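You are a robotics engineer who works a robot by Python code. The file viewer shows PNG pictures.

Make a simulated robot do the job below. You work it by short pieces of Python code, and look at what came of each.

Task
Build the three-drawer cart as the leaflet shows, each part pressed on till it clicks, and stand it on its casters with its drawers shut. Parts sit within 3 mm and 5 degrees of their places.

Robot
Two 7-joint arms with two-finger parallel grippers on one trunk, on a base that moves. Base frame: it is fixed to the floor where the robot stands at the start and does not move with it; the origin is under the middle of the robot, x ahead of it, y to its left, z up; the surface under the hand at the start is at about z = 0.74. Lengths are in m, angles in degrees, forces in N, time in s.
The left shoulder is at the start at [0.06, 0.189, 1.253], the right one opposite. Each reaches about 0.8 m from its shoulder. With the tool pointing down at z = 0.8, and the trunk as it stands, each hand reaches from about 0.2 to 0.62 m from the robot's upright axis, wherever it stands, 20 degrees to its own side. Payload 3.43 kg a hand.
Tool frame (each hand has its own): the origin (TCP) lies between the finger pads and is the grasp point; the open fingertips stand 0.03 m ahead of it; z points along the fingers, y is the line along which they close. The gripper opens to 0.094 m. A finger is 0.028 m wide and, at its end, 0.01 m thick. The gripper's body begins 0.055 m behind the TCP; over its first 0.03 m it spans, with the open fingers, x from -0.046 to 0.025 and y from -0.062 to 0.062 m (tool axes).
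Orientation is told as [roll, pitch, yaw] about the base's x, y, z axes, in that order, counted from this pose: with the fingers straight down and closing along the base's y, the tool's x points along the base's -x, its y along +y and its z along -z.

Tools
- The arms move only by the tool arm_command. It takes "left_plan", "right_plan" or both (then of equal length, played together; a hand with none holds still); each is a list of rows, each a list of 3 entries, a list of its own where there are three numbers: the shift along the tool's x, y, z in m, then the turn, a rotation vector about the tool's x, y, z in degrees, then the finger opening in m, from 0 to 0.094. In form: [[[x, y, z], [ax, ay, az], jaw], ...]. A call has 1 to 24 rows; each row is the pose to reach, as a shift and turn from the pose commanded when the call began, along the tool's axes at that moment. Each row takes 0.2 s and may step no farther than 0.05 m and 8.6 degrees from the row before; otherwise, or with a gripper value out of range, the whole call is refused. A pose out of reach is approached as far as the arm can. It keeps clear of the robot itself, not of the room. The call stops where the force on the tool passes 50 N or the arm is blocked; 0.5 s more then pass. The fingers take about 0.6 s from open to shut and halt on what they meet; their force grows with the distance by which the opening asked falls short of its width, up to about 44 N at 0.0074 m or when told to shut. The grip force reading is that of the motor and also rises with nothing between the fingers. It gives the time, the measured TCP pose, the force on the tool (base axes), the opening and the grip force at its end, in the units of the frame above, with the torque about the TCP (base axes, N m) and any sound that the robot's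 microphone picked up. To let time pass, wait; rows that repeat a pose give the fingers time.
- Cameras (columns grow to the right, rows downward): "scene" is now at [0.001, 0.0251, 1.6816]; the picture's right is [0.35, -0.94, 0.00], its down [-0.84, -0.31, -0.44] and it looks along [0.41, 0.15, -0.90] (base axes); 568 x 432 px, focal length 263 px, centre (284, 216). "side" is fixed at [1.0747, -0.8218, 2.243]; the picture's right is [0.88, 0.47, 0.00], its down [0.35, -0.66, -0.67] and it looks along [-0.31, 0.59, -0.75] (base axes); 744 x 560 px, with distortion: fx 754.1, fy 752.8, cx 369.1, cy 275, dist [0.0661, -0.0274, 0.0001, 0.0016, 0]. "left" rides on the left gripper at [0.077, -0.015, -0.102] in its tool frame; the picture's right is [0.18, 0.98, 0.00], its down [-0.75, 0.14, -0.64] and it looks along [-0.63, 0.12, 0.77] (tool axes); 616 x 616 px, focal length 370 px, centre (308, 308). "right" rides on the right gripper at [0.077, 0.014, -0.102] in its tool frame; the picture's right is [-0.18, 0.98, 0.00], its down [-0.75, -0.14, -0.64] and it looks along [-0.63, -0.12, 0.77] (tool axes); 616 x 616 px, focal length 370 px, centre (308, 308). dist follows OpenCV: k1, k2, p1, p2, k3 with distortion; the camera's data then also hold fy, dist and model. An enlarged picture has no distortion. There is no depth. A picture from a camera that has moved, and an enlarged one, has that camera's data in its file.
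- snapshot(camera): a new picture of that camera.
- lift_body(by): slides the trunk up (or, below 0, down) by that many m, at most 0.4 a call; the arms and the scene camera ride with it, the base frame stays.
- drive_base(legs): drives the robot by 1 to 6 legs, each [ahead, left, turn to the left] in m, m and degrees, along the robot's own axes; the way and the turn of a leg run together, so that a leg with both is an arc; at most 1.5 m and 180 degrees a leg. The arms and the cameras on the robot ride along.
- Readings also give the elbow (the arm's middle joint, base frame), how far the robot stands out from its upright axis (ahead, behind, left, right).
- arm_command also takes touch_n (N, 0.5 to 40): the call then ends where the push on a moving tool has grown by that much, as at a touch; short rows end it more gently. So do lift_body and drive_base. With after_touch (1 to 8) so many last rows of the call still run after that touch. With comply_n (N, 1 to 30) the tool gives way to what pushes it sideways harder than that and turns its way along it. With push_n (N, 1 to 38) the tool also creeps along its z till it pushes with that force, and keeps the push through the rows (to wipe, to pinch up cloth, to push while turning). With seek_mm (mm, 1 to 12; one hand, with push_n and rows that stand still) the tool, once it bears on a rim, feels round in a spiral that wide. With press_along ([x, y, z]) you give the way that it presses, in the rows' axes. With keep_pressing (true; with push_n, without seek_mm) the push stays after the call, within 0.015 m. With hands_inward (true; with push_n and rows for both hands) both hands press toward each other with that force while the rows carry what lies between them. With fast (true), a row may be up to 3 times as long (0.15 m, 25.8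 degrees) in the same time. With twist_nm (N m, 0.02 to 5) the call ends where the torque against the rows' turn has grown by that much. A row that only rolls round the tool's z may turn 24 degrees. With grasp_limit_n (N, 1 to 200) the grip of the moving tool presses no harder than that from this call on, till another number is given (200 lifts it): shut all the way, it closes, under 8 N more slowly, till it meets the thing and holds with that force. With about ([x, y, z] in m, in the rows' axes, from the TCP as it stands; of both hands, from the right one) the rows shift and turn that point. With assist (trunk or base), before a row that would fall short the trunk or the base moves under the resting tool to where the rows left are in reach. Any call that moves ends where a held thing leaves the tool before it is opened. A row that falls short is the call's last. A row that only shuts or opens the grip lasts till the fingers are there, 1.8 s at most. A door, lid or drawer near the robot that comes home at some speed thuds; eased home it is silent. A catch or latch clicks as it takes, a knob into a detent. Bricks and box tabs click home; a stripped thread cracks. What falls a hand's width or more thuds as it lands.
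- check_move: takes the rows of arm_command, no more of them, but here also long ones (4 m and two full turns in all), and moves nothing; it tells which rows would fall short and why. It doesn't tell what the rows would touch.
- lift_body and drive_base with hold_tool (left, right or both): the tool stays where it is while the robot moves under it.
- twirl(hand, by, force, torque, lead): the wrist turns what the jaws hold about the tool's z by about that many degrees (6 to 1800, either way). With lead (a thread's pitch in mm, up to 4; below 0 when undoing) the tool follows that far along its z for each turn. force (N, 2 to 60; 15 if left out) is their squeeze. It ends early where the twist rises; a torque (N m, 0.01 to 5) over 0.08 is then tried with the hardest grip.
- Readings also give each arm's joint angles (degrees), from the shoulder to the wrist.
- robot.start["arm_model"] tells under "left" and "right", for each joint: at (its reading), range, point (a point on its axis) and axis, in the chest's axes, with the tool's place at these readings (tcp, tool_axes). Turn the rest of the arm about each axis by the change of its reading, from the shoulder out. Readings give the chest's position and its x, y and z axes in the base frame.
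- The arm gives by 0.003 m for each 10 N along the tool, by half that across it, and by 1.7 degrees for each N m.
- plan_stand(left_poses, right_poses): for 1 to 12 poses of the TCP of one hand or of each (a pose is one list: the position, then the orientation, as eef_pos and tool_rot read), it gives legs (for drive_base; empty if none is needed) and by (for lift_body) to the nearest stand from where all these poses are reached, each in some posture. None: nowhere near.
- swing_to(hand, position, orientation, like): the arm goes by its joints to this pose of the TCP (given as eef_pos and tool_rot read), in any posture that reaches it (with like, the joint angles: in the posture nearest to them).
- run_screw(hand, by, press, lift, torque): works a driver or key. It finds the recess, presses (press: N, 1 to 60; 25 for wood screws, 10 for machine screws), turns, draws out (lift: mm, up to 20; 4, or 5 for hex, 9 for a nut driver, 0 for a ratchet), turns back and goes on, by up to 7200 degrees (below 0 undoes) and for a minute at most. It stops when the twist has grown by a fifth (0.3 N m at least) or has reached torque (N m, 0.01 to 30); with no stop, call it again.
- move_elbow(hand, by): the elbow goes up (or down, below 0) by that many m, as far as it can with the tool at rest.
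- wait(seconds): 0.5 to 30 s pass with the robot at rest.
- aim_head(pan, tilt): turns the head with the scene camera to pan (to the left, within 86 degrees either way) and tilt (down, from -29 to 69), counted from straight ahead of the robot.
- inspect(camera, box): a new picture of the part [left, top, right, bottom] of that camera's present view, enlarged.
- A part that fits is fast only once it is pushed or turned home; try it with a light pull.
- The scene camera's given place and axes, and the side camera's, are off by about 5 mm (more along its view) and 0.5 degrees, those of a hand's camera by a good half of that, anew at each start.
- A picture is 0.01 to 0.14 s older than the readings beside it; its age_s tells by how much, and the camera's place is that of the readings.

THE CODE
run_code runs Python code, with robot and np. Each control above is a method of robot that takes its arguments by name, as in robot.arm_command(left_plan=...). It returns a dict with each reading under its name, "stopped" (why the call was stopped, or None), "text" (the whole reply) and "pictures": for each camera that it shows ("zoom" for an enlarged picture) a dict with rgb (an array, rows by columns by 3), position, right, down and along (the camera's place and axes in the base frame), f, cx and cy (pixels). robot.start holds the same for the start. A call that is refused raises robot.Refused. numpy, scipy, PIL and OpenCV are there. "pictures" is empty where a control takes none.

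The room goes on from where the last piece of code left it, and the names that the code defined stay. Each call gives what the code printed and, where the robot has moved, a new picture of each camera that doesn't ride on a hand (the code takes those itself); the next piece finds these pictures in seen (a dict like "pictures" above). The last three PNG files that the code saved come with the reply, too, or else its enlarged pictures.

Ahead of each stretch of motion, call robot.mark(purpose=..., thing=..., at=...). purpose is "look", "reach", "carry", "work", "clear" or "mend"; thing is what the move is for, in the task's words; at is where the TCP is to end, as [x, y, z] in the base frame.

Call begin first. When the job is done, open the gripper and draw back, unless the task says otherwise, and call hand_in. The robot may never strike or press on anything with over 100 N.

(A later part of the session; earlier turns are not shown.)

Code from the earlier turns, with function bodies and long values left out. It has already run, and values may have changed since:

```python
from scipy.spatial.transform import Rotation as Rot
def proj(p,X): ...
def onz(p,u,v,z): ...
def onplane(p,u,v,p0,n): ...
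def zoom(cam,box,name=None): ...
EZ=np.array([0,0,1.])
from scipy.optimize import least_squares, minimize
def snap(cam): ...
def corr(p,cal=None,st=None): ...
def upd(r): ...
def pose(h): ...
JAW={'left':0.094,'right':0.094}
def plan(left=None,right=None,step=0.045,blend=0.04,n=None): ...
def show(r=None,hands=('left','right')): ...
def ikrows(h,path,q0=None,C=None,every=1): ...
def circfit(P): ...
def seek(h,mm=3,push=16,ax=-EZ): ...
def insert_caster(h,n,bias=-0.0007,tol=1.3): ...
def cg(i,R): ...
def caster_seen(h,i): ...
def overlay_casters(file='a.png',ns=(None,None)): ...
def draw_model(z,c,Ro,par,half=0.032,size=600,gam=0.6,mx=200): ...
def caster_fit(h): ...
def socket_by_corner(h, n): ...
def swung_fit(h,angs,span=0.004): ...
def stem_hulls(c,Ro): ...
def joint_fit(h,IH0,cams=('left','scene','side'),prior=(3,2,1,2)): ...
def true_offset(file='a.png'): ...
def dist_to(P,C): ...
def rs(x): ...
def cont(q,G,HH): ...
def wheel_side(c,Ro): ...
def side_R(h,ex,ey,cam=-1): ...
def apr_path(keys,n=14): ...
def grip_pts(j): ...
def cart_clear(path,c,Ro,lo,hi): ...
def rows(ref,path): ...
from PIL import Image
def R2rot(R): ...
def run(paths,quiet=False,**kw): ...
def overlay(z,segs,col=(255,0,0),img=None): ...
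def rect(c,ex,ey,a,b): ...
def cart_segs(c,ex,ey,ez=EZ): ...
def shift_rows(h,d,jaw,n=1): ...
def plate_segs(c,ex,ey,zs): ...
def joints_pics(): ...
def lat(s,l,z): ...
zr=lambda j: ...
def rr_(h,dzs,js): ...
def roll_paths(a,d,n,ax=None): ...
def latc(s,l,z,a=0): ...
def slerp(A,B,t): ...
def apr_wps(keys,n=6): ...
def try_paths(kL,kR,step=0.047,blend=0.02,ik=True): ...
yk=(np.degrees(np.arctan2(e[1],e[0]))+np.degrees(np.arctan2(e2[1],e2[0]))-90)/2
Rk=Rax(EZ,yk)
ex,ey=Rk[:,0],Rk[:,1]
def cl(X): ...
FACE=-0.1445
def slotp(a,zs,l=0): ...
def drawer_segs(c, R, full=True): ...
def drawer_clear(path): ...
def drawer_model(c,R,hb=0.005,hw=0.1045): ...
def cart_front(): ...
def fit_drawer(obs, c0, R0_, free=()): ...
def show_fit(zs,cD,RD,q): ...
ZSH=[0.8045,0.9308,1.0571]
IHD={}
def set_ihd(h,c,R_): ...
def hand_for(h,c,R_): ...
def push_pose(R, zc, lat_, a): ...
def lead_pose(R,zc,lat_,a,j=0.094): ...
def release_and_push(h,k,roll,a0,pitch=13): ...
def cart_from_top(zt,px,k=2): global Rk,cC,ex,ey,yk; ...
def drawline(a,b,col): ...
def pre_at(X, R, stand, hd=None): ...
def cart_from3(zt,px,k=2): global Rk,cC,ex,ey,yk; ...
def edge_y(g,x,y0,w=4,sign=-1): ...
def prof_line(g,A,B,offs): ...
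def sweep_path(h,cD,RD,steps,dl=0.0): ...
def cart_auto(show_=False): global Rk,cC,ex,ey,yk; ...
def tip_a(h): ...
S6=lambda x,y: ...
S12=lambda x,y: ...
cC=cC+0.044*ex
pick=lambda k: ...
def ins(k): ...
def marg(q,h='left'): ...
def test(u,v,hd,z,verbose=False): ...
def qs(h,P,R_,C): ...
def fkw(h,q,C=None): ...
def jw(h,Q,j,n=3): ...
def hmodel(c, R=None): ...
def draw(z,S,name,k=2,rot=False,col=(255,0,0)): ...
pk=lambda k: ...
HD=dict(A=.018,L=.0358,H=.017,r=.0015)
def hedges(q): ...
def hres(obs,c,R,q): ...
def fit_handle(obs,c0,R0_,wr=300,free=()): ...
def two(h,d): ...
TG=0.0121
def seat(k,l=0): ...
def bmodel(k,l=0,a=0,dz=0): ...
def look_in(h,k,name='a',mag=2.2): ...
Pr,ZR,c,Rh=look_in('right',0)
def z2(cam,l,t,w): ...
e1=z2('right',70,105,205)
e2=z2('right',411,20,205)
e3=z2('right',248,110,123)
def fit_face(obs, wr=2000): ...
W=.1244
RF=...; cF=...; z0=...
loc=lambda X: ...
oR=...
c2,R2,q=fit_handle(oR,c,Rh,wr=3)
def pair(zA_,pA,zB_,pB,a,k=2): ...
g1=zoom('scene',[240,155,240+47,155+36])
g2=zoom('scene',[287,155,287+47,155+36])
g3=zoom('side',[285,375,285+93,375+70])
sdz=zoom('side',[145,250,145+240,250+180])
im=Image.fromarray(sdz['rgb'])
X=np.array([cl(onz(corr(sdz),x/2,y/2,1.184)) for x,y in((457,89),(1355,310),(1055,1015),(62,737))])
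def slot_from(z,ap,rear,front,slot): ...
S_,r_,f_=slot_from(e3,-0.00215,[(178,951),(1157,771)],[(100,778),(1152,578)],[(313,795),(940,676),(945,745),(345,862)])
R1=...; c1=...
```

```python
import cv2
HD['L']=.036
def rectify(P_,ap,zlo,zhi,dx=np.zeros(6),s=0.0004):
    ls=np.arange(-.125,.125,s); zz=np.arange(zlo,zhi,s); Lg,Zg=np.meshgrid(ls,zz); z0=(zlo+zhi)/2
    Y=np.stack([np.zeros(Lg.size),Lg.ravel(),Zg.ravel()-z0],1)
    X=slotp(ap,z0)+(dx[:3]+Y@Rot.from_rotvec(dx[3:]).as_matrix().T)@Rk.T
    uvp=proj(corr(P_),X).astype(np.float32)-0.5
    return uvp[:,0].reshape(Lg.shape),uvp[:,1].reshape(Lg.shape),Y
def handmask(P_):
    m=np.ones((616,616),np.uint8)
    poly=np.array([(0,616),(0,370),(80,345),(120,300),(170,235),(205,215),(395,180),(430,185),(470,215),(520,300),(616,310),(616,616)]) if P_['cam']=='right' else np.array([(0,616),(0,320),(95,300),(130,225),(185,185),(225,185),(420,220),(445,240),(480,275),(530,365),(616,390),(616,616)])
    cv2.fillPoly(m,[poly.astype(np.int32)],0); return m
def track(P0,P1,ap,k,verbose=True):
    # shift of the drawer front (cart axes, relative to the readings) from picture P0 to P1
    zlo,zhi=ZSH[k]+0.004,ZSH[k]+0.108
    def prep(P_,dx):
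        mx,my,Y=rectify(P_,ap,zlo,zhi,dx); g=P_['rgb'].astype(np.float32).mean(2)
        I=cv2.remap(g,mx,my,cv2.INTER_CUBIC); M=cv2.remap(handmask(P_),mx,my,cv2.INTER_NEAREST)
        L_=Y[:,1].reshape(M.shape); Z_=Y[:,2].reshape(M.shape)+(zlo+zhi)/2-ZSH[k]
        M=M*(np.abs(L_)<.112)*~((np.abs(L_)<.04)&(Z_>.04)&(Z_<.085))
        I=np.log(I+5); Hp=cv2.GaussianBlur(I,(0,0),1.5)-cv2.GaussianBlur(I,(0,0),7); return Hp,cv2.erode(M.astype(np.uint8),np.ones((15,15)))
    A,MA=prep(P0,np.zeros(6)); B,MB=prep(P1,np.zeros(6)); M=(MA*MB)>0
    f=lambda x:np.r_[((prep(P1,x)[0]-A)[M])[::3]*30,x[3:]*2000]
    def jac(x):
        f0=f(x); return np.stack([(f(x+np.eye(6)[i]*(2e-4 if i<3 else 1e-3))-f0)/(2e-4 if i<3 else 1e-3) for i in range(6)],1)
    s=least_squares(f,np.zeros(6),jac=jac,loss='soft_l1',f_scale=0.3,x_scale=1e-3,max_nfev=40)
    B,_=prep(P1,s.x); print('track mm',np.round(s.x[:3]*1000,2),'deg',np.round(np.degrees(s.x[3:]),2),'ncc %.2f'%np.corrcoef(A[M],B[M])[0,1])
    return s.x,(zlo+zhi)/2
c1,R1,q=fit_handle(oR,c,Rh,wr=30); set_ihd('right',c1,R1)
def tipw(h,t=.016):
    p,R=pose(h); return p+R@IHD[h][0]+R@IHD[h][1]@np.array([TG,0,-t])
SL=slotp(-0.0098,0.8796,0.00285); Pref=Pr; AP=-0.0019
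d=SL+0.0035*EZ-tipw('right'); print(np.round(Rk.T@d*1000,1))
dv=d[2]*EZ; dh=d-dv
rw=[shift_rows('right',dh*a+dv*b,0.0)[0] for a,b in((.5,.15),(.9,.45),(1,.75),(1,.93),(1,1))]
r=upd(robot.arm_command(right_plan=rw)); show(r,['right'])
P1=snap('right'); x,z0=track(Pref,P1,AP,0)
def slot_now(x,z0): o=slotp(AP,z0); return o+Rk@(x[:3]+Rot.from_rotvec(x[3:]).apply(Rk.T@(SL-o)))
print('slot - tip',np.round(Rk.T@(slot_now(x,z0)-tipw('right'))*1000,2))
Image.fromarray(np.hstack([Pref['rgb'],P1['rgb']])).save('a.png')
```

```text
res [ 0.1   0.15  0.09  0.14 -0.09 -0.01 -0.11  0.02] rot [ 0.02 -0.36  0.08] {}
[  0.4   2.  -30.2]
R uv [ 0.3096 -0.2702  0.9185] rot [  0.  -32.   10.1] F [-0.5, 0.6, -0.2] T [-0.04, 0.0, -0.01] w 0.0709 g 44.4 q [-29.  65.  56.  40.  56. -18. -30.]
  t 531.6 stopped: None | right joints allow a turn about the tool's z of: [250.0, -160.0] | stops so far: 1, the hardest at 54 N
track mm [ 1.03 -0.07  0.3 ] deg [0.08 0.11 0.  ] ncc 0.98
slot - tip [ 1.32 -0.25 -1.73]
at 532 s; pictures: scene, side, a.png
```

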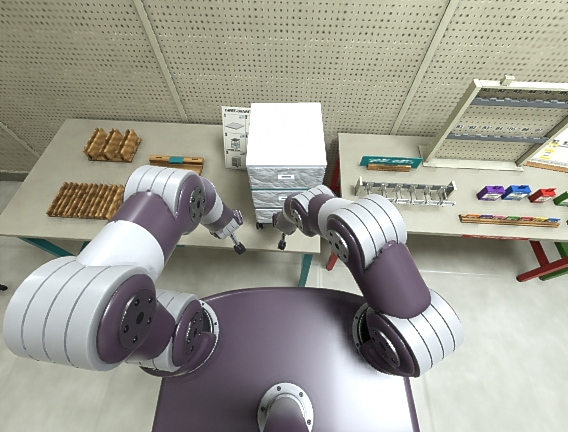

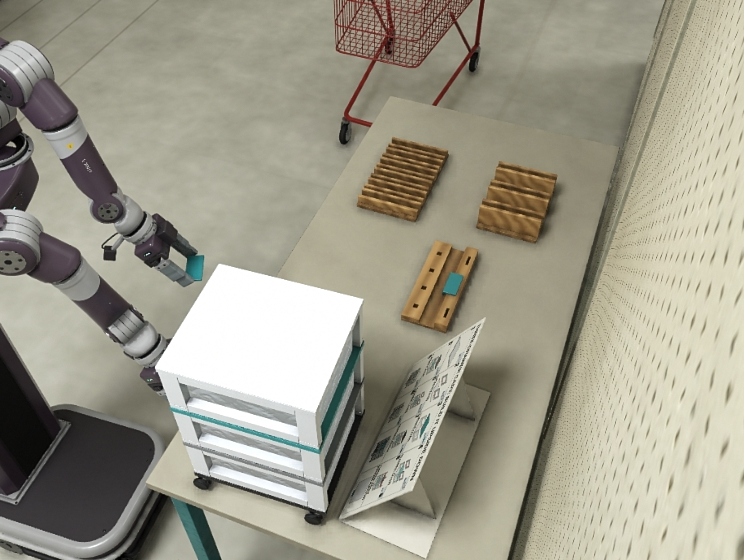

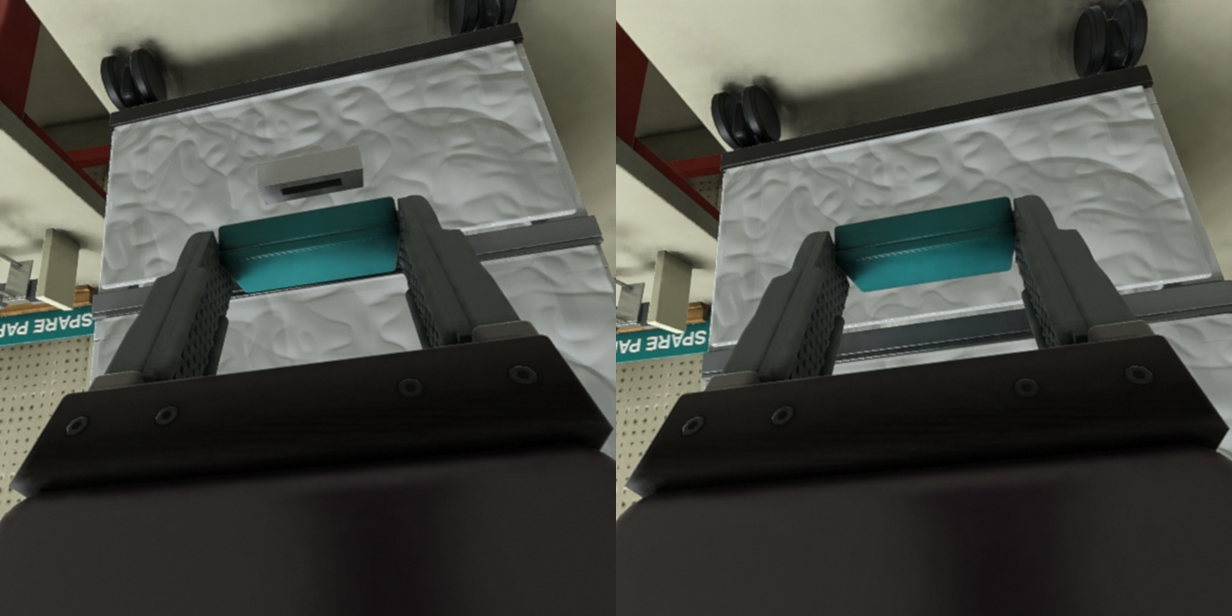

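```python
def status(h,k):
    P_=snap(h); x,z0=track(Pref,P_,AP,k); d=Rk.T@(slot_now(x,z0)-tipw(h)); print('slot - tip',np.round(d*1000,2)); return P_,d
d=Rk.T@(slot_now(x,z0)-tipw('right')); dh=Rk@np.r_[d[:2],0]
rw=[shift_rows('right',dh+z/1000*-EZ,0.0)[0] for z in(0,0.6,2,4,6,8,10,11.5)]
robot.mark(purpose='work',thing='handle',at=[float(x) for x in hand_for('right',seat(0),Rk)[0]])
r=upd(robot.arm_command(right_plan=rw,touch_n=3)); show(r,['right'])
P2,d=status('right',0)
Image.fromarray(np.hstack([P1['rgb'],P2['rgb']])).save('a.png')
```

```text
R uv [ 0.3099 -0.2696  0.9075] rot [  0.  -32.   10.1] F [0.1, 1.2, 0.2] T [0.05, -0.02, 0.01] w 0.0709 g 44.1 q [-29.  68.  55.  39.  56. -18. -30.]
  t 533.7 stopped: None | right joints allow a turn about the tool's z of: [250.0, -160.0] | stops so far: 1, the hardest at 54 N
track mm [-0.55 -0.24  0.13] deg [0.02 0.08 0.01] ncc 0.97
slot - tip [-0.67 -0.94  9.09]
at 534 s; pictures: scene, side, a.png
```

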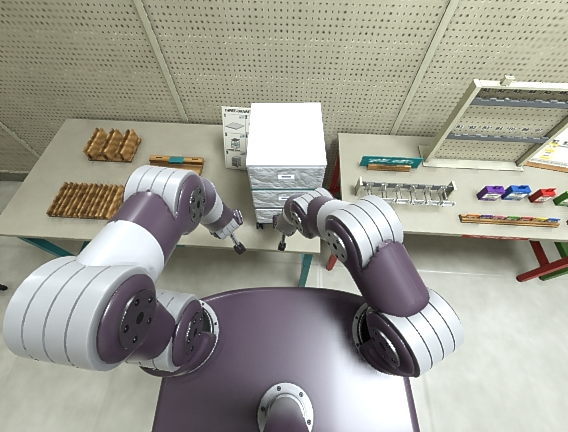

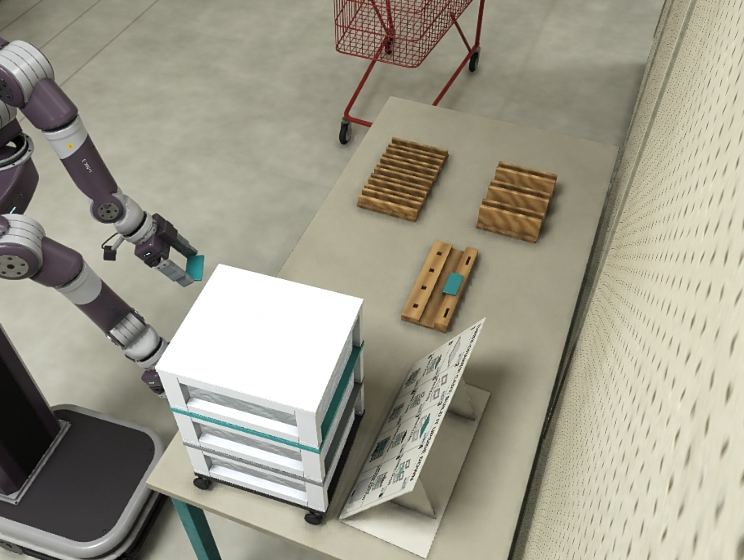

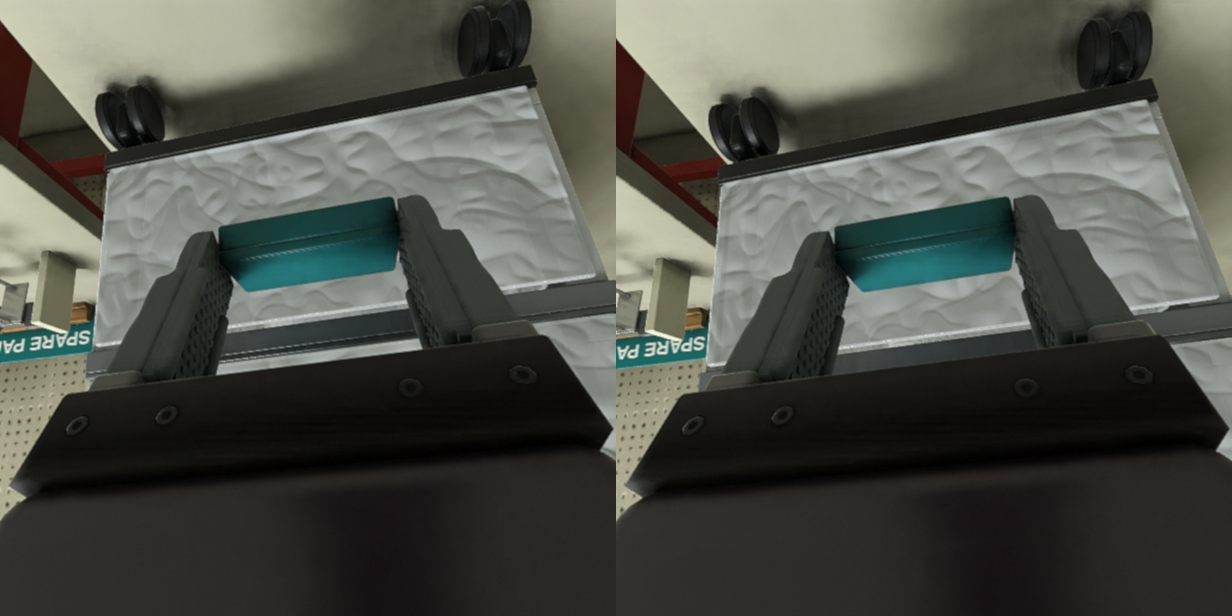

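```python
rw=[shift_rows('right',-z/1000*EZ+a/1000*ex-0.0004*ey,0.0)[0] for z,a in((1,-.1),(2,-.1),(3,.1),(4,.35),(5,.6),(6,.8),(7,1.0),(8,1.2))]
r=upd(robot.arm_command(right_plan=rw,touch_n=21)); show(r,['right'])
P3,d=status('right',0)
Image.fromarray(np.hstack([P2['rgb'],P3['rgb']])).save('a.png')
```

```text
R uv [ 0.312  -0.27    0.9058] rot [ -0.1 -32.8  10.4] F [-1.8, 1.4, 12.4] T [-0.01, -0.31, 0.13] w 0.0709 g 44.2 q [-28.  69.  54.  37.  55. -18. -30.]
  t 535.8 stopped: None | right joints allow a turn about the tool's z of: [250.0, -160.0] | heard: snap | stops so far: 1, the hardest at 54 N
code223:21: RuntimeWarning: invalid value encountered in log
  I=np.log(I+5); Hp=cv2.GaussianBlur(I,(0,0),1.5)-cv2.GaussianBlur(I,(0,0),7); return Hp,cv2.erode(M.astype(np.uint8),np.ones((15,15)))
track mm [ 3.63 -1.99 -0.03] deg [-0.01 -0.63  0.36] ncc 0.97
slot - tip [ 0.73 -2.27 10.  ]
at 536 s; pictures: scene, side, a.png
```

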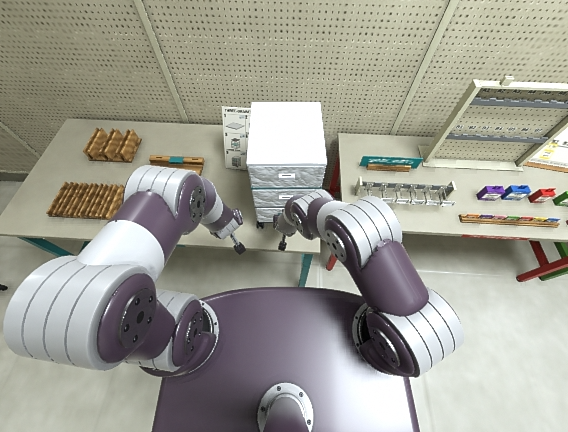

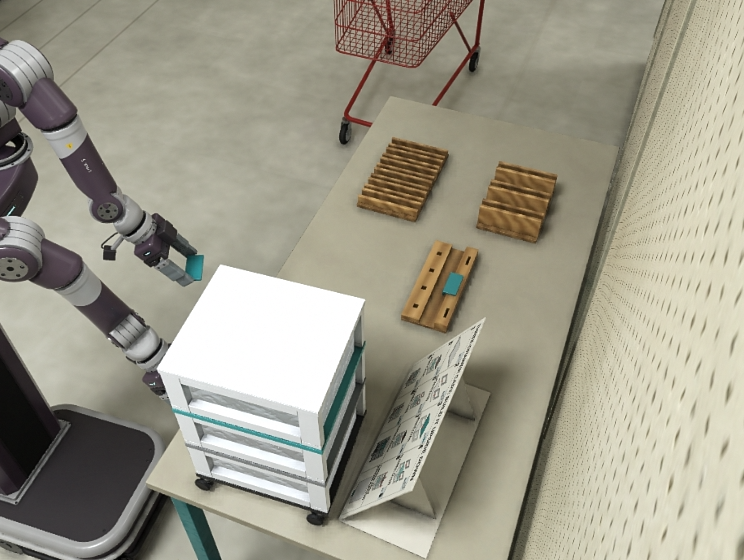

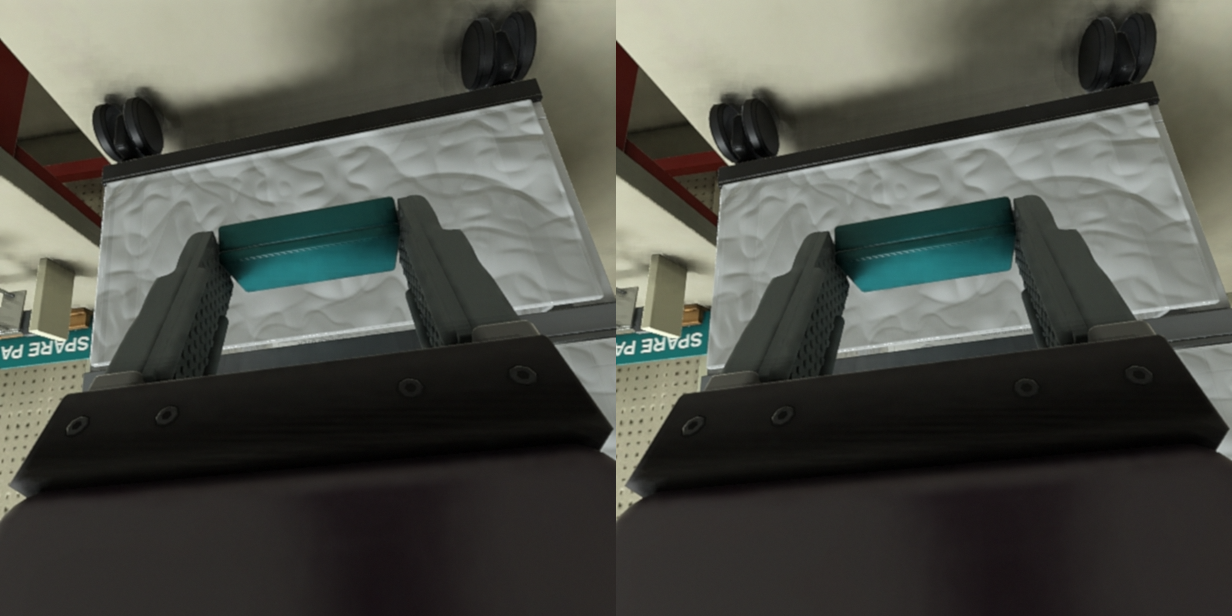

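```python
cart_auto()
pr_,Rr_=pose('right'); pl_,Rl_=pose('left')
# unload and open first
robot.mark(purpose='clear',thing='handle',at=[float(x) for x in pr_-0.09*ex-0.2*ey+0.03*EZ])
pre=[(pr_+0.003*EZ,Rr_,0.08),(pr_+0.006*EZ,Rr_,0.09)]
ph,Rh_=hand_for('left',seat(1,0.0018)+0.042*EZ-0.003*ex,Rk)
wr=[(pr_+0.012*EZ-0.012*ex,Rr_,0.09),(pr_+0.03*EZ-0.06*ex,Rr_,0.088),(pr_+0.03*EZ-0.09*ex-0.20*ey,Rr_,0.082)]
JAW['right']=0.09
PR_=plan(right=wr,step=0.04,blend=0.025)['right']; PR_=[(p+0.006*EZ,R,j) for p,R,j in PR_]
PL_=plan(left=[(ph-0.04*ex+0.02*ey+0.003*EZ,slerp(Rl_,Rh_,0.9),0.0),(ph,Rh_,0.0)],step=0.035,blend=0.03)['left']
RR=pre+PR_+[PR_[-1]]*2; LL=[(pl_,Rl_,0.0)]*(len(RR)-len(PL_))+PL_
print(len(RR),len(PL_))
bt=[round(float(np.linalg.norm((a[0]+grip_pts(.07)@a[1].T)[:,None]-(b[0]+grip_pts(.09)@b[1].T)[None],axis=2).min()),3) for a,b in zip(LL,RR)]; print(bt)
print([round(float((a[0]-b[0])@ey),3) for a,b in zip(LL,RR)])
c=robot.check_move(left_plan=rows(pose('left'),LL),right_plan=rows(pose('right'),RR)); print(c['text'][:500])
ikrows('left',LL,every=3)
if 'every row' in c['text'] and min(bt)>0.035:
    r=run({'left':LL,'right':RR})
    Pl,ZL,c,Rh=look_in('left',1); Image.fromarray(Pl['rgb']).save('b.png')
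```

```text
cart [ 0.5054 -0.2569] 10.52 moved [ 3.8 -0.5] res [ 0.1 -0.   0.1 -0.  -0.1  0.   0.1  0.1  0.2 -0.2 -0.  -0.1]
13 9
[0.106, 0.104, 0.102, 0.088, 0.086, 0.091, 0.097, 0.106, 0.115, 0.116, 0.111, 0.111, 0.112]
[0.197, 0.197, 0.197, 0.198, 0.205, 0.213, 0.22, 0.227, 0.234, 0.231, 0.217, 0.206, 0.203]
every row is in reach
0 [  -8.   -1.   95.   72. -133.   20.  160.] 0.0
3 [  -8.   -1.   95.   72. -133.   21.  161.] 0.0
6 [ -18.    7.   86.   71. -125.   20.  156.] 0.0
9 [ -28.   21.   70.   69. -116.   18.  146.] 0.0
12 [ -29.   35.   54.   67. -108.   16.  134.] 0.0
L uv [ 0.3141 -0.2691  1.0732] rot [ -0.1 -32.2  10.5] F [0.6, -0.9, -0.9] T [0.01, 0.06, 0.01] w 0.071 g 43.9 q [ -30.   36.   54.   67. -108.   16.  134.]
R uv [ 0.2347 -0.4772  0.9393] rot [  0.1 -32.1  10.2] F [0.3, 0.5, -0.1] T [0.0, -0.02, -0.04] w 0.0832 g 0.0 q [  4.  37.  96.  42.  -5. -27.   1.]
  t 539.6 stopped: None | left joints allow a turn about the tool's z of: [330.0, -100.0] | right joints allow a turn about the tool's z of: [170.0, -170.0] | stops so far: 1, the hardest at 54 N
handle [-0.1685 -0.0003  1.0524] [ 0.   -0.2  -0.14]
at 540 s; pictures: scene, side, a.png, b.png
```

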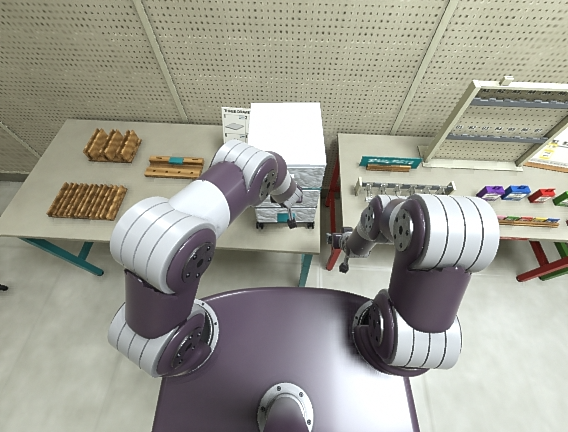

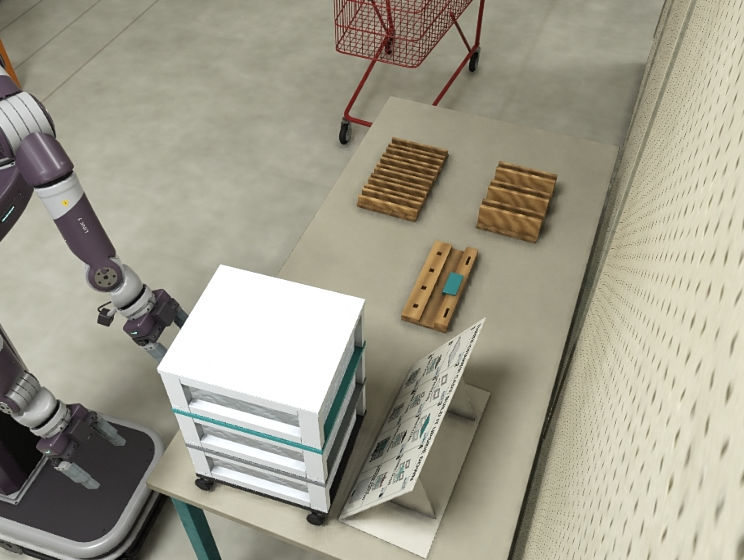

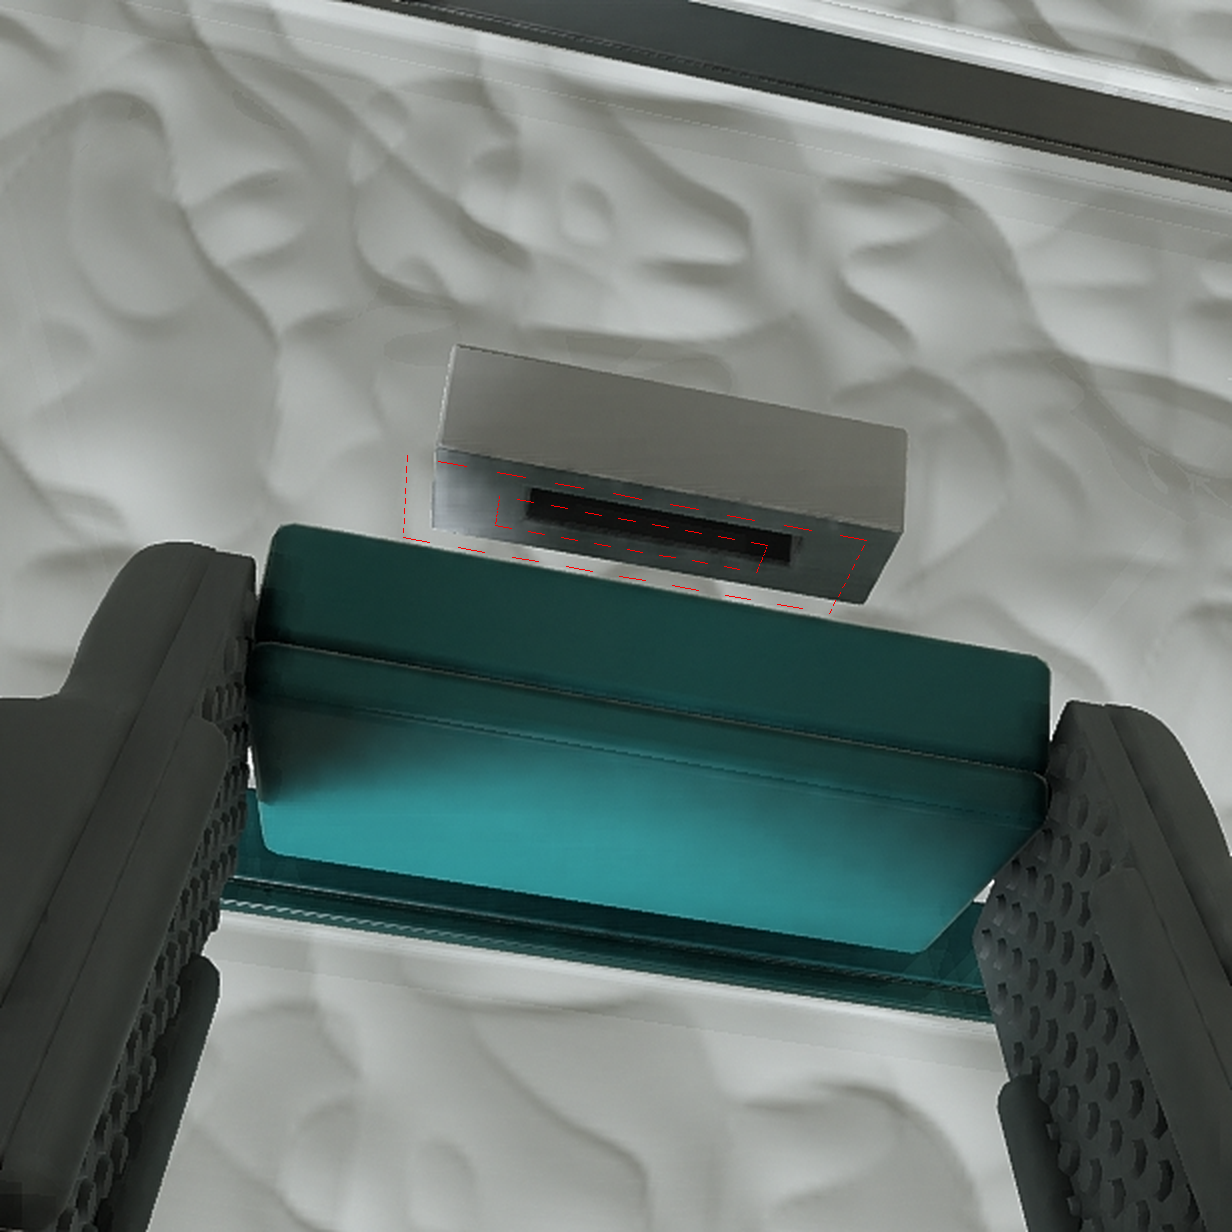

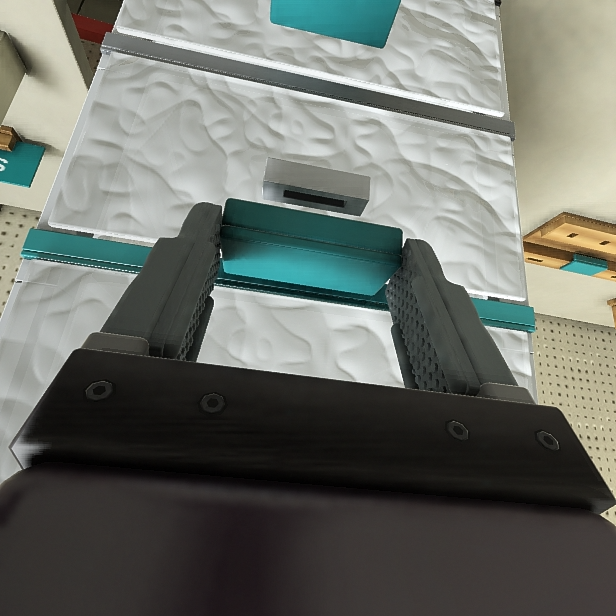

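```python
e1=z2('left',10,35,205); e2=z2('left',380,115,205); e3=z2('left',255,120,123)
for n,z in(('a',e1),('b',e2),('c',e3)):
    im=Image.fromarray(z['rgb']); im.resize((im.width*2,im.height*2),Image.LANCZOS).save(n+'.png')
```

```text
at 540 s; pictures: a.png, b.png, c.png
```

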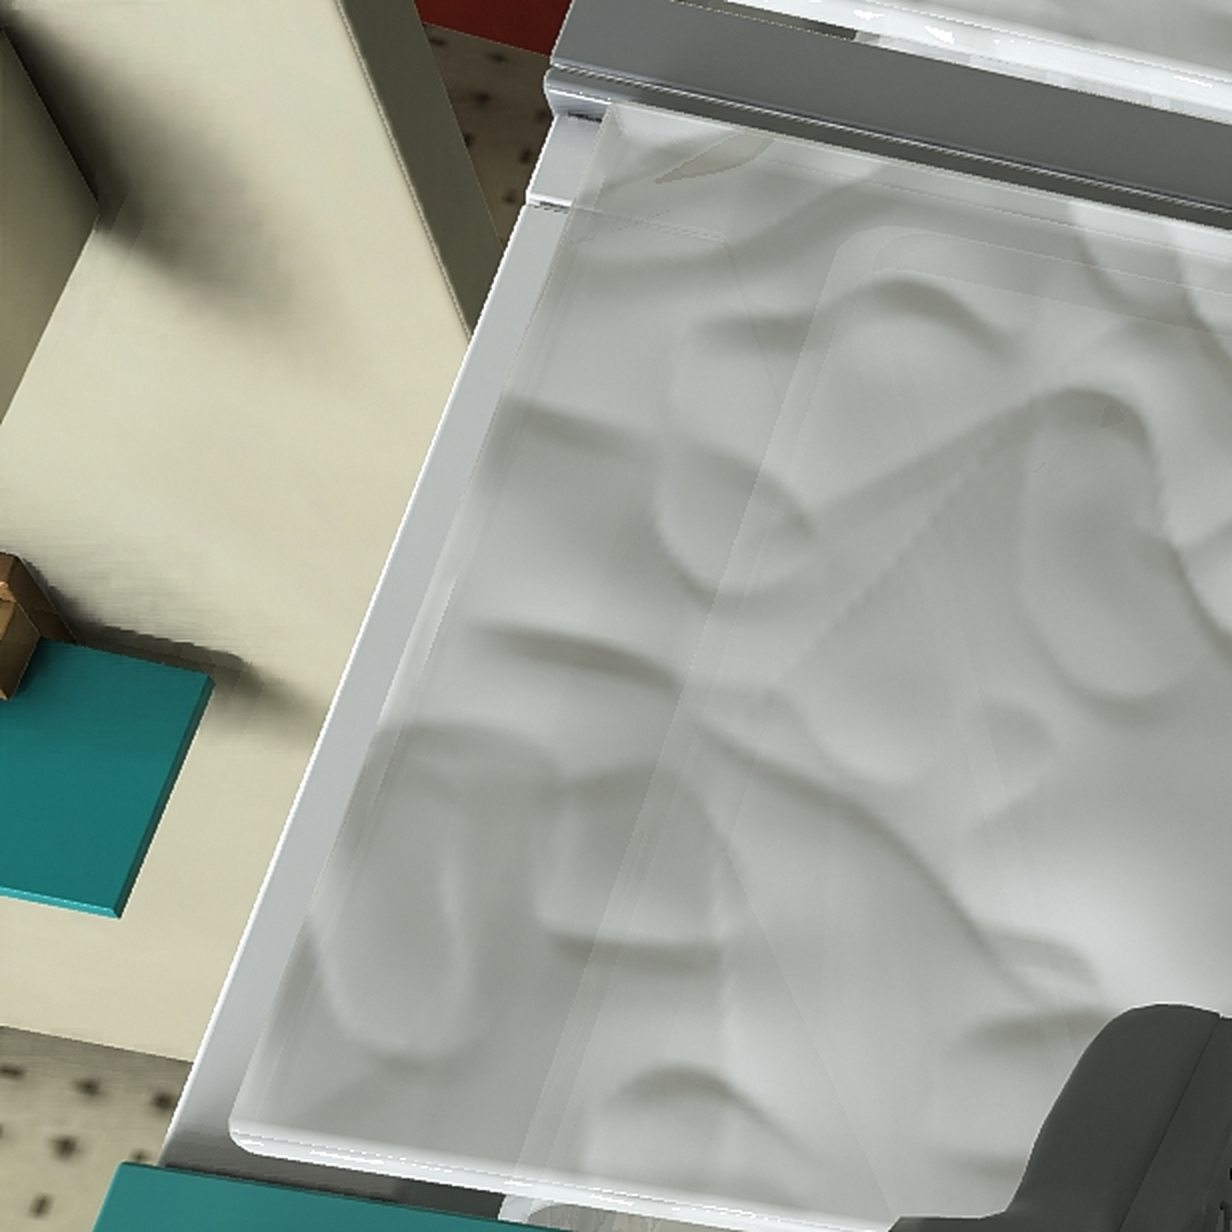

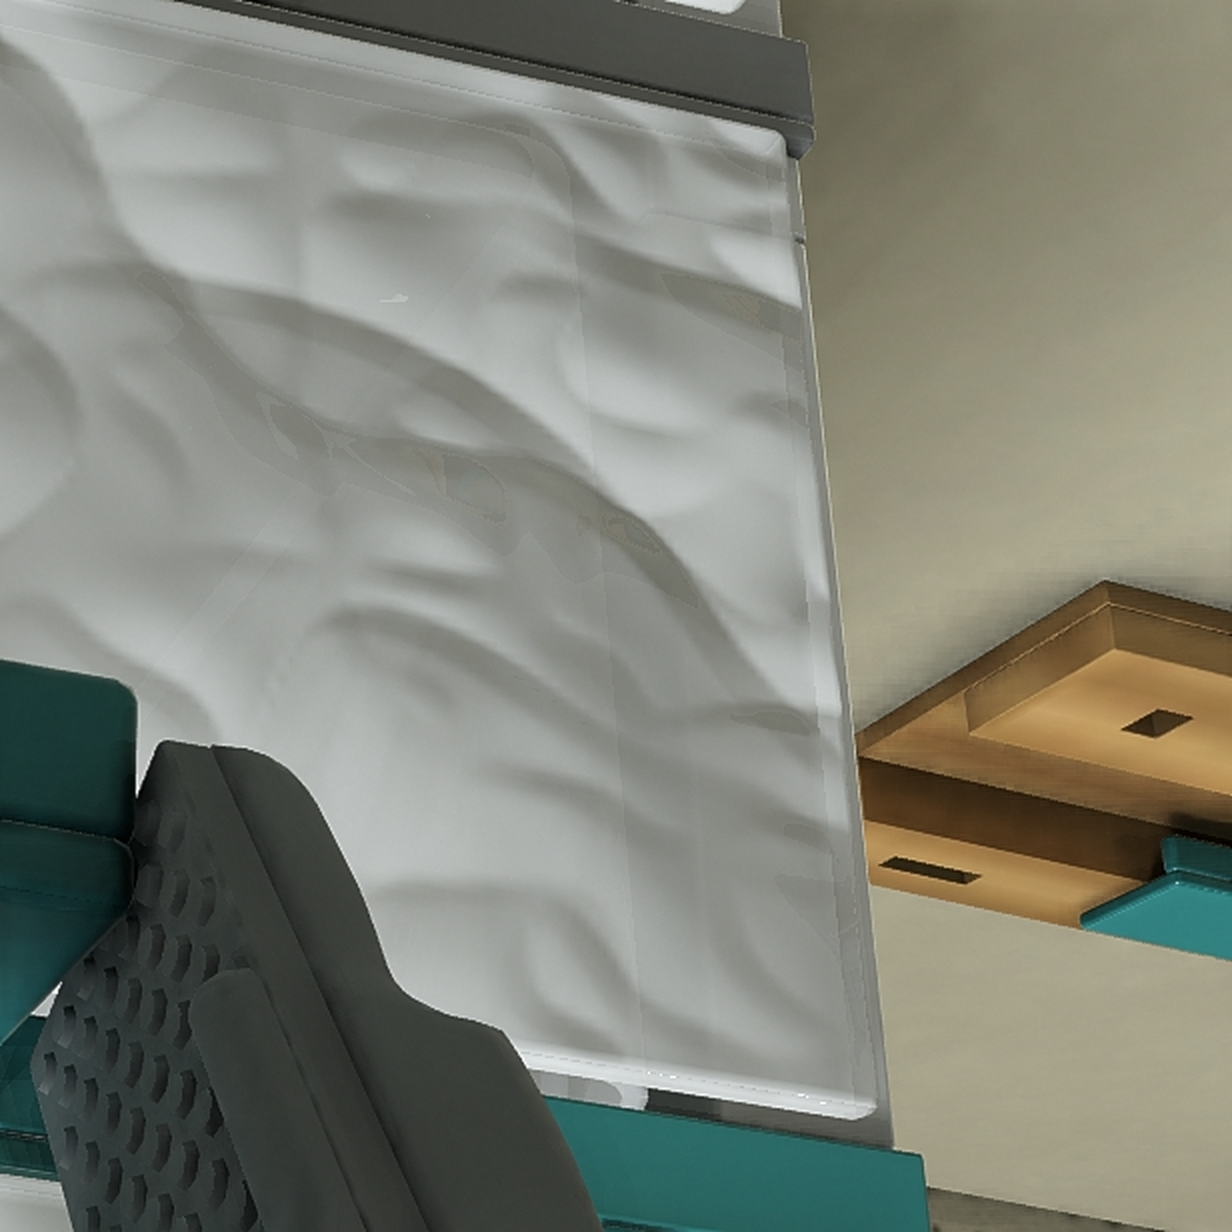

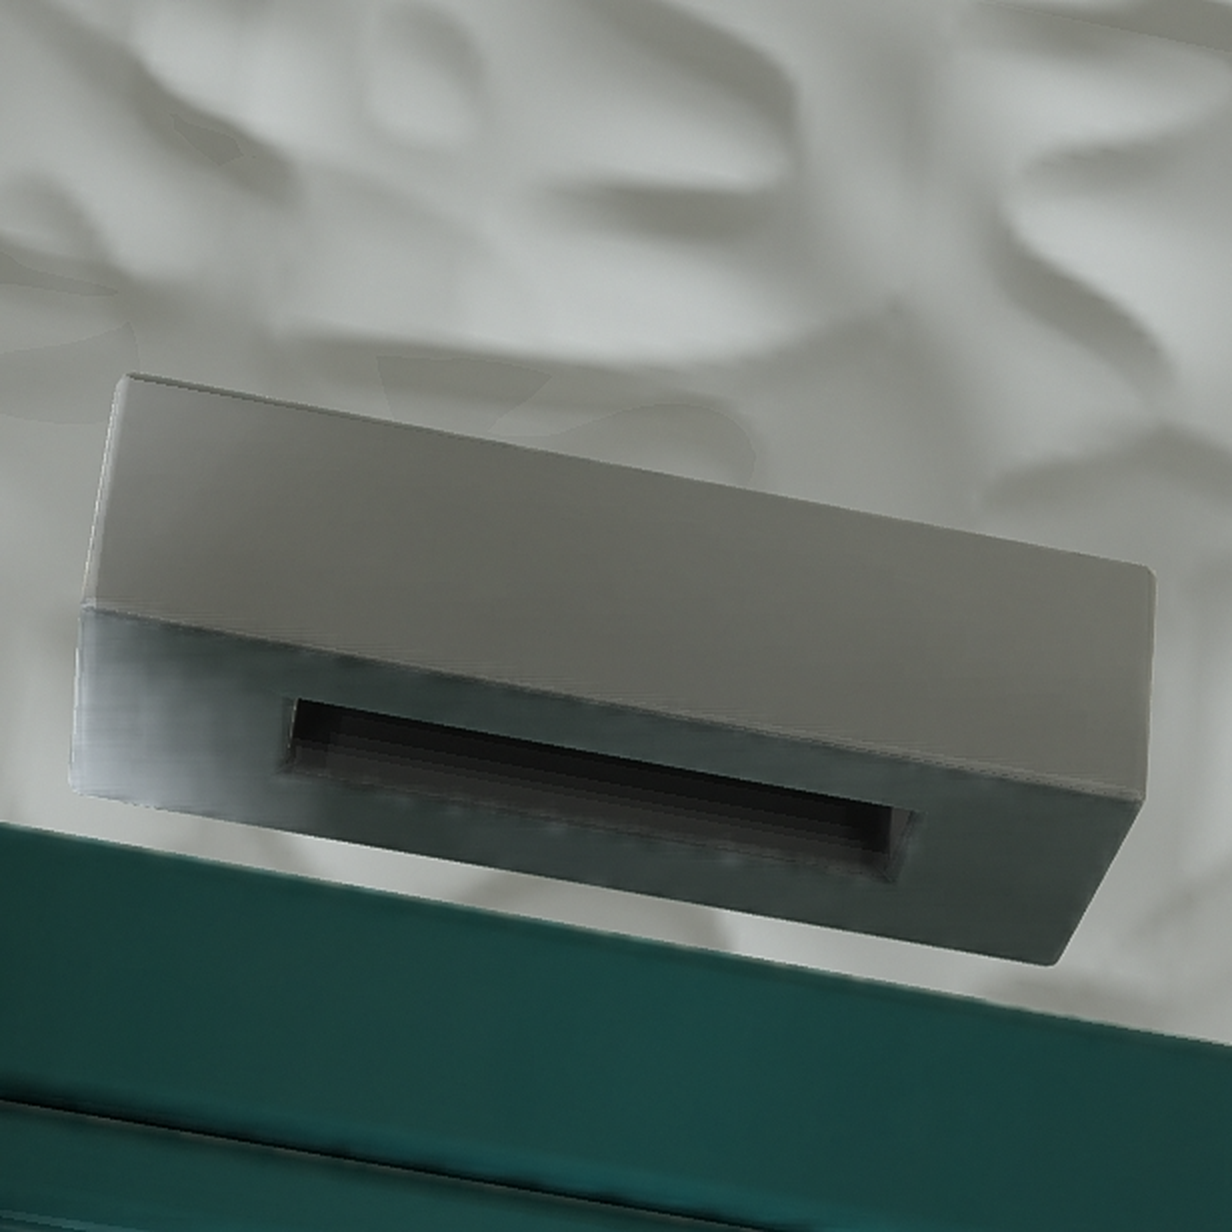

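```python
def wid(pa,pb,a):
    A=cl(onplane(corr(e1),pa[0]/2,pa[1]/2,slotp(a,0),ex)); B=cl(onplane(corr(e2),pb[0]/2,pb[1]/2,slotp(a,0),ex)); return abs(B[1]-A[1])
def a_for(pa,pb,w):
    w0,w1=wid(pa,pb,0),wid(pa,pb,.002); return (w-w0)/(w1-w0)*.002
apb=a_for((611,106),(786,136),.2383); apt=a_for((229,1127),(876,1108),.2379); ash=a_for((120,1161),(923,1155),.2479)
print('panel',apb,apt,'shelf',ash)
AP=(apb+apt)/2
S_,r_,f_=slot_from(e3,AP,[(70,792),(1056,967)],[(81,606),(1145,800)],[(286,697),(919,811),(891,878),(282,768)])
oL=[(ZL,2,'lip',(310,527)),(ZL,2,'lip',(1020,653)),(ZL,2,'far',(300,857)),(ZL,2,'far',(890,950)),(ZL,2,'vR',(265,575)),(ZL,2,'tR',(259,810)),(ZL,2,'vL',(1050,710)),(ZL,2,'tL',(958,916))]
c1,R1,q=fit_handle(oL,c,Rh,wr=30); set_ihd('left',c1,R1)
print('tip',(cl(tipw('left'))-[FACE,0,0])*1000,'slot',S_.round(2),np.degrees(Rot.from_matrix(Rk.T@R1).as_rotvec()))
```

```text
panel -0.0035172413793103574 -0.0031333333333333187 shelf -0.0036666666666667347
rear [[-3.2, -22.8, 1007.1], [-3.4, 29.4, 1007.1]] 
front [[-18.3, -23.0, 1007.1], [-18.6, 29.3, 1007.1]] 
slot [[-14.3, -12.8, 1007.1], [-14.5, 19.0, 1007.1], [-8.6, 19.1, 1007.1], [-8.5, -12.4, 1007.1]]
res [ 0.03  0.19 -0.02  0.11 -0.09  0.03 -0.19  0.15] rot [ 0.1  -0.26  0.08] {}
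tip [ -12.6    1.6 1036.5] slot [ -11.48    3.22 1007.1 ] [ 0.0959 -0.459  -0.0605]
at 540 s; pictures: none, as the robot has not moved
```

```python
SL=slotp(-0.01148,1.0071,0.00322); Pref=Pl
def lower(h):
    d=SL+0.004*EZ-tipw(h); dv=d[2]*EZ; dh=d-dv
    rw=[shift_rows(h,dh*a+dv*b,0.0)[0] for a,b in((.5,.15),(.9,.45),(1,.75),(1,.93),(1,1))]
    r=upd(robot.arm_command(**{h+'_plan':rw})); show(r,[h]); return r
def enter(h,d):
    dh=Rk@np.r_[d[:2],0]; D=-d[2]*1000+9
    rw=[shift_rows(h,dh-z/1000*EZ,0.0)[0] for z in np.r_[0.3,np.linspace(1.5,D,6)]]
    r=upd(robot.arm_command(**{h+'_plan':rw},touch_n=3)); show(r,[h]); return r
robot.mark(purpose='carry',thing='handle',at=[float(x) for x in hand_for('left',seat(1,.002),Rk)[0]])
r=lower('left'); P1,d=status('left',1)
if np.abs(d[:2]).max()<0.003 and -0.007<d[2]<-0.001:
    robot.mark(purpose='work',thing='handle',at=[float(x) for x in hand_for('left',seat(1,.002),Rk)[0]])
    r=enter('left',d); P2,d=status('left',1)
    Image.fromarray(np.hstack([P1['rgb'],P2['rgb']])).save('a.png')
```

```text
L uv [ 0.3158 -0.2666  1.0493] rot [  0.1 -31.9  10.5] F [-0.5, 0.1, 0.0] T [-0.01, -0.01, 0.01] w 0.071 g 43.5 q [ -29.   39.   57.   61. -110.   16.  136.]
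  t 540.7 stopped: None | left joints allow a turn about the tool's z of: [330.0, -90.0] | stops so far: 1, the hardest at 54 N
track mm [ 1.12 -0.72 -0.6 ] deg [0.12 0.1  0.  ] ncc 0.99
slot - tip [ 0.63 -1.57 -5.87]
L uv [ 0.3174 -0.2672  1.0459] rot [ -0.1 -32.1  10.5] F [-0.1, -0.5, -0.3] T [0.01, -0.02, -0.01] w 0.071 g 43.8 q [ -29.   39.   57.   61. -110.   16.  137.]
  t 541.9 stopped: stopped in row 4 (left hand): the force on the tool changed by as much as was asked; the commanded pose now lies on the row's line, as far along as the tool got | left joints allow a turn about the tool's z of: [330.0, -90.0] | stops so far: 1, the hardest at 54 N | stopped in row 4 (left hand): the force on the tool changed by as much as was asked; the commanded pose now lies on the row's line, as far along as the tool got
track mm [ 1.65 -2.43  0.26] deg [ 0.06 -0.04 -0.03] ncc 0.98
slot - tip [-0.51 -2.39 -1.74]
at 542 s; pictures: scene, side, a.png
```

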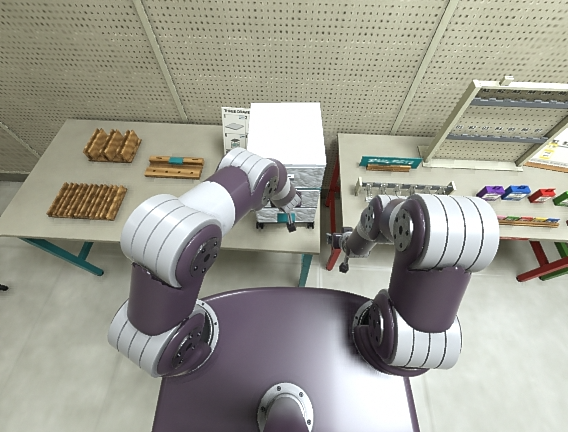

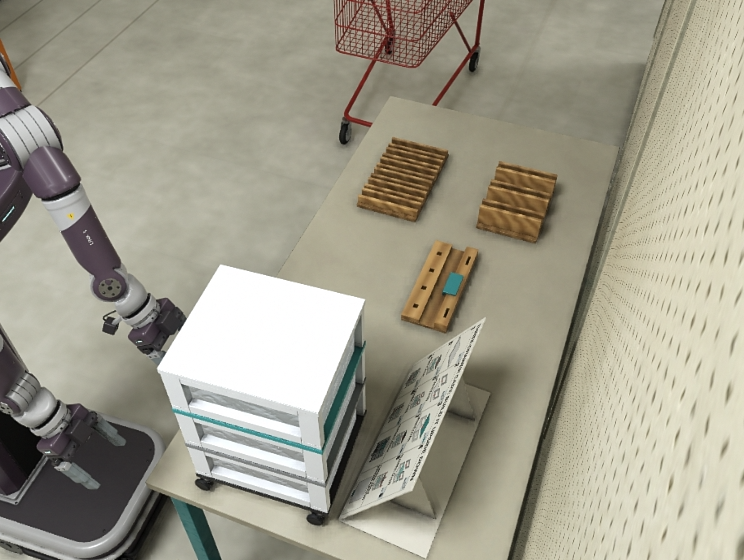

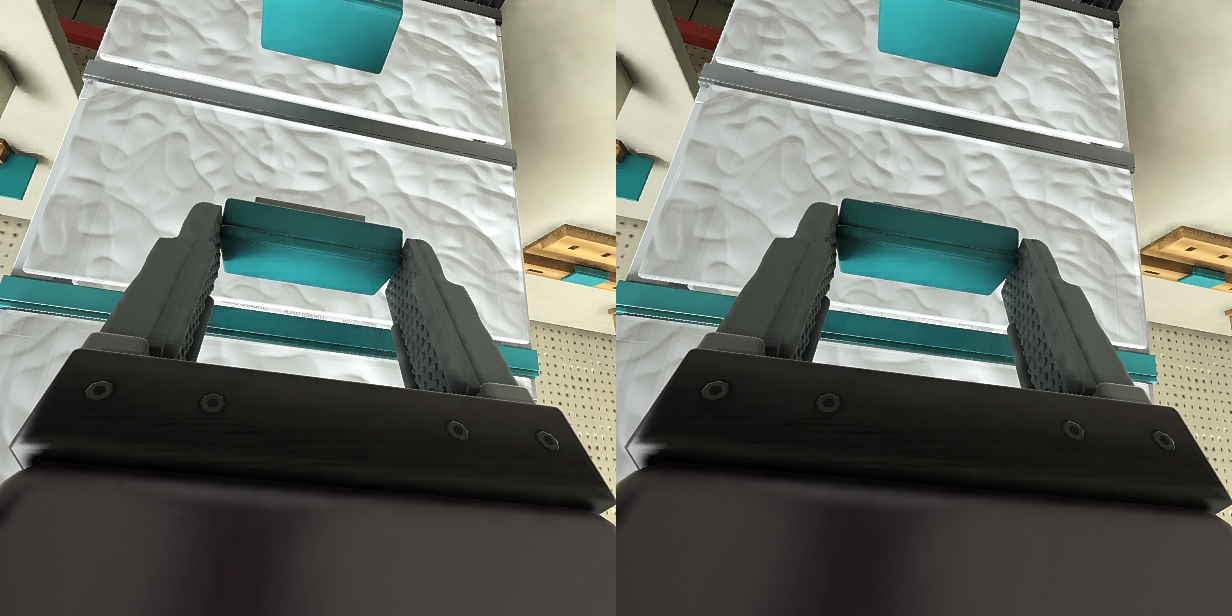

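```python
cart0=(cC.copy(),yk,Rk.copy(),ex.copy(),ey.copy())
cart_auto(); cC,yk,Rk,ex,ey=cart0
dh=Rk@np.r_[d[:2],0]
robot.mark(purpose='mend',thing='handle',at=[float(x) for x in hand_for('left',seat(1,.002),Rk)[0]])
r=upd(robot.arm_command(left_plan=[shift_rows('left',dh+0.0003*EZ,0.0)[0]]*2)); show(r,['left'])
P2,d=status('left',1)
```

```text
cart [ 0.5057 -0.2568] 10.54 moved [0.2 0. ] res [ 0.2 -0.  -0.  -0.1 -0.1  0.   0.1  0.2  0.3 -0.2 -0.2 -0.2]
L uv [ 0.3158 -0.2699  1.0464] rot [  0.1 -31.9  10.6] F [0.4, 0.5, 0.2] T [0.0, -0.05, -0.01] w 0.071 g 44.1 q [ -30.   40.   57.   61. -109.   16.  136.]
  t 542.5 stopped: None | left joints allow a turn about the tool's z of: [330.0, -90.0] | stops so far: 1, the hardest at 54 N
track mm [-0.23 -0.25 -1.06] deg [ 0.16  0.11 -0.06] ncc 0.98
slot - tip [-0.42  2.03 -3.42]
at 543 s; pictures: scene, side, 1438_zoom.png
```

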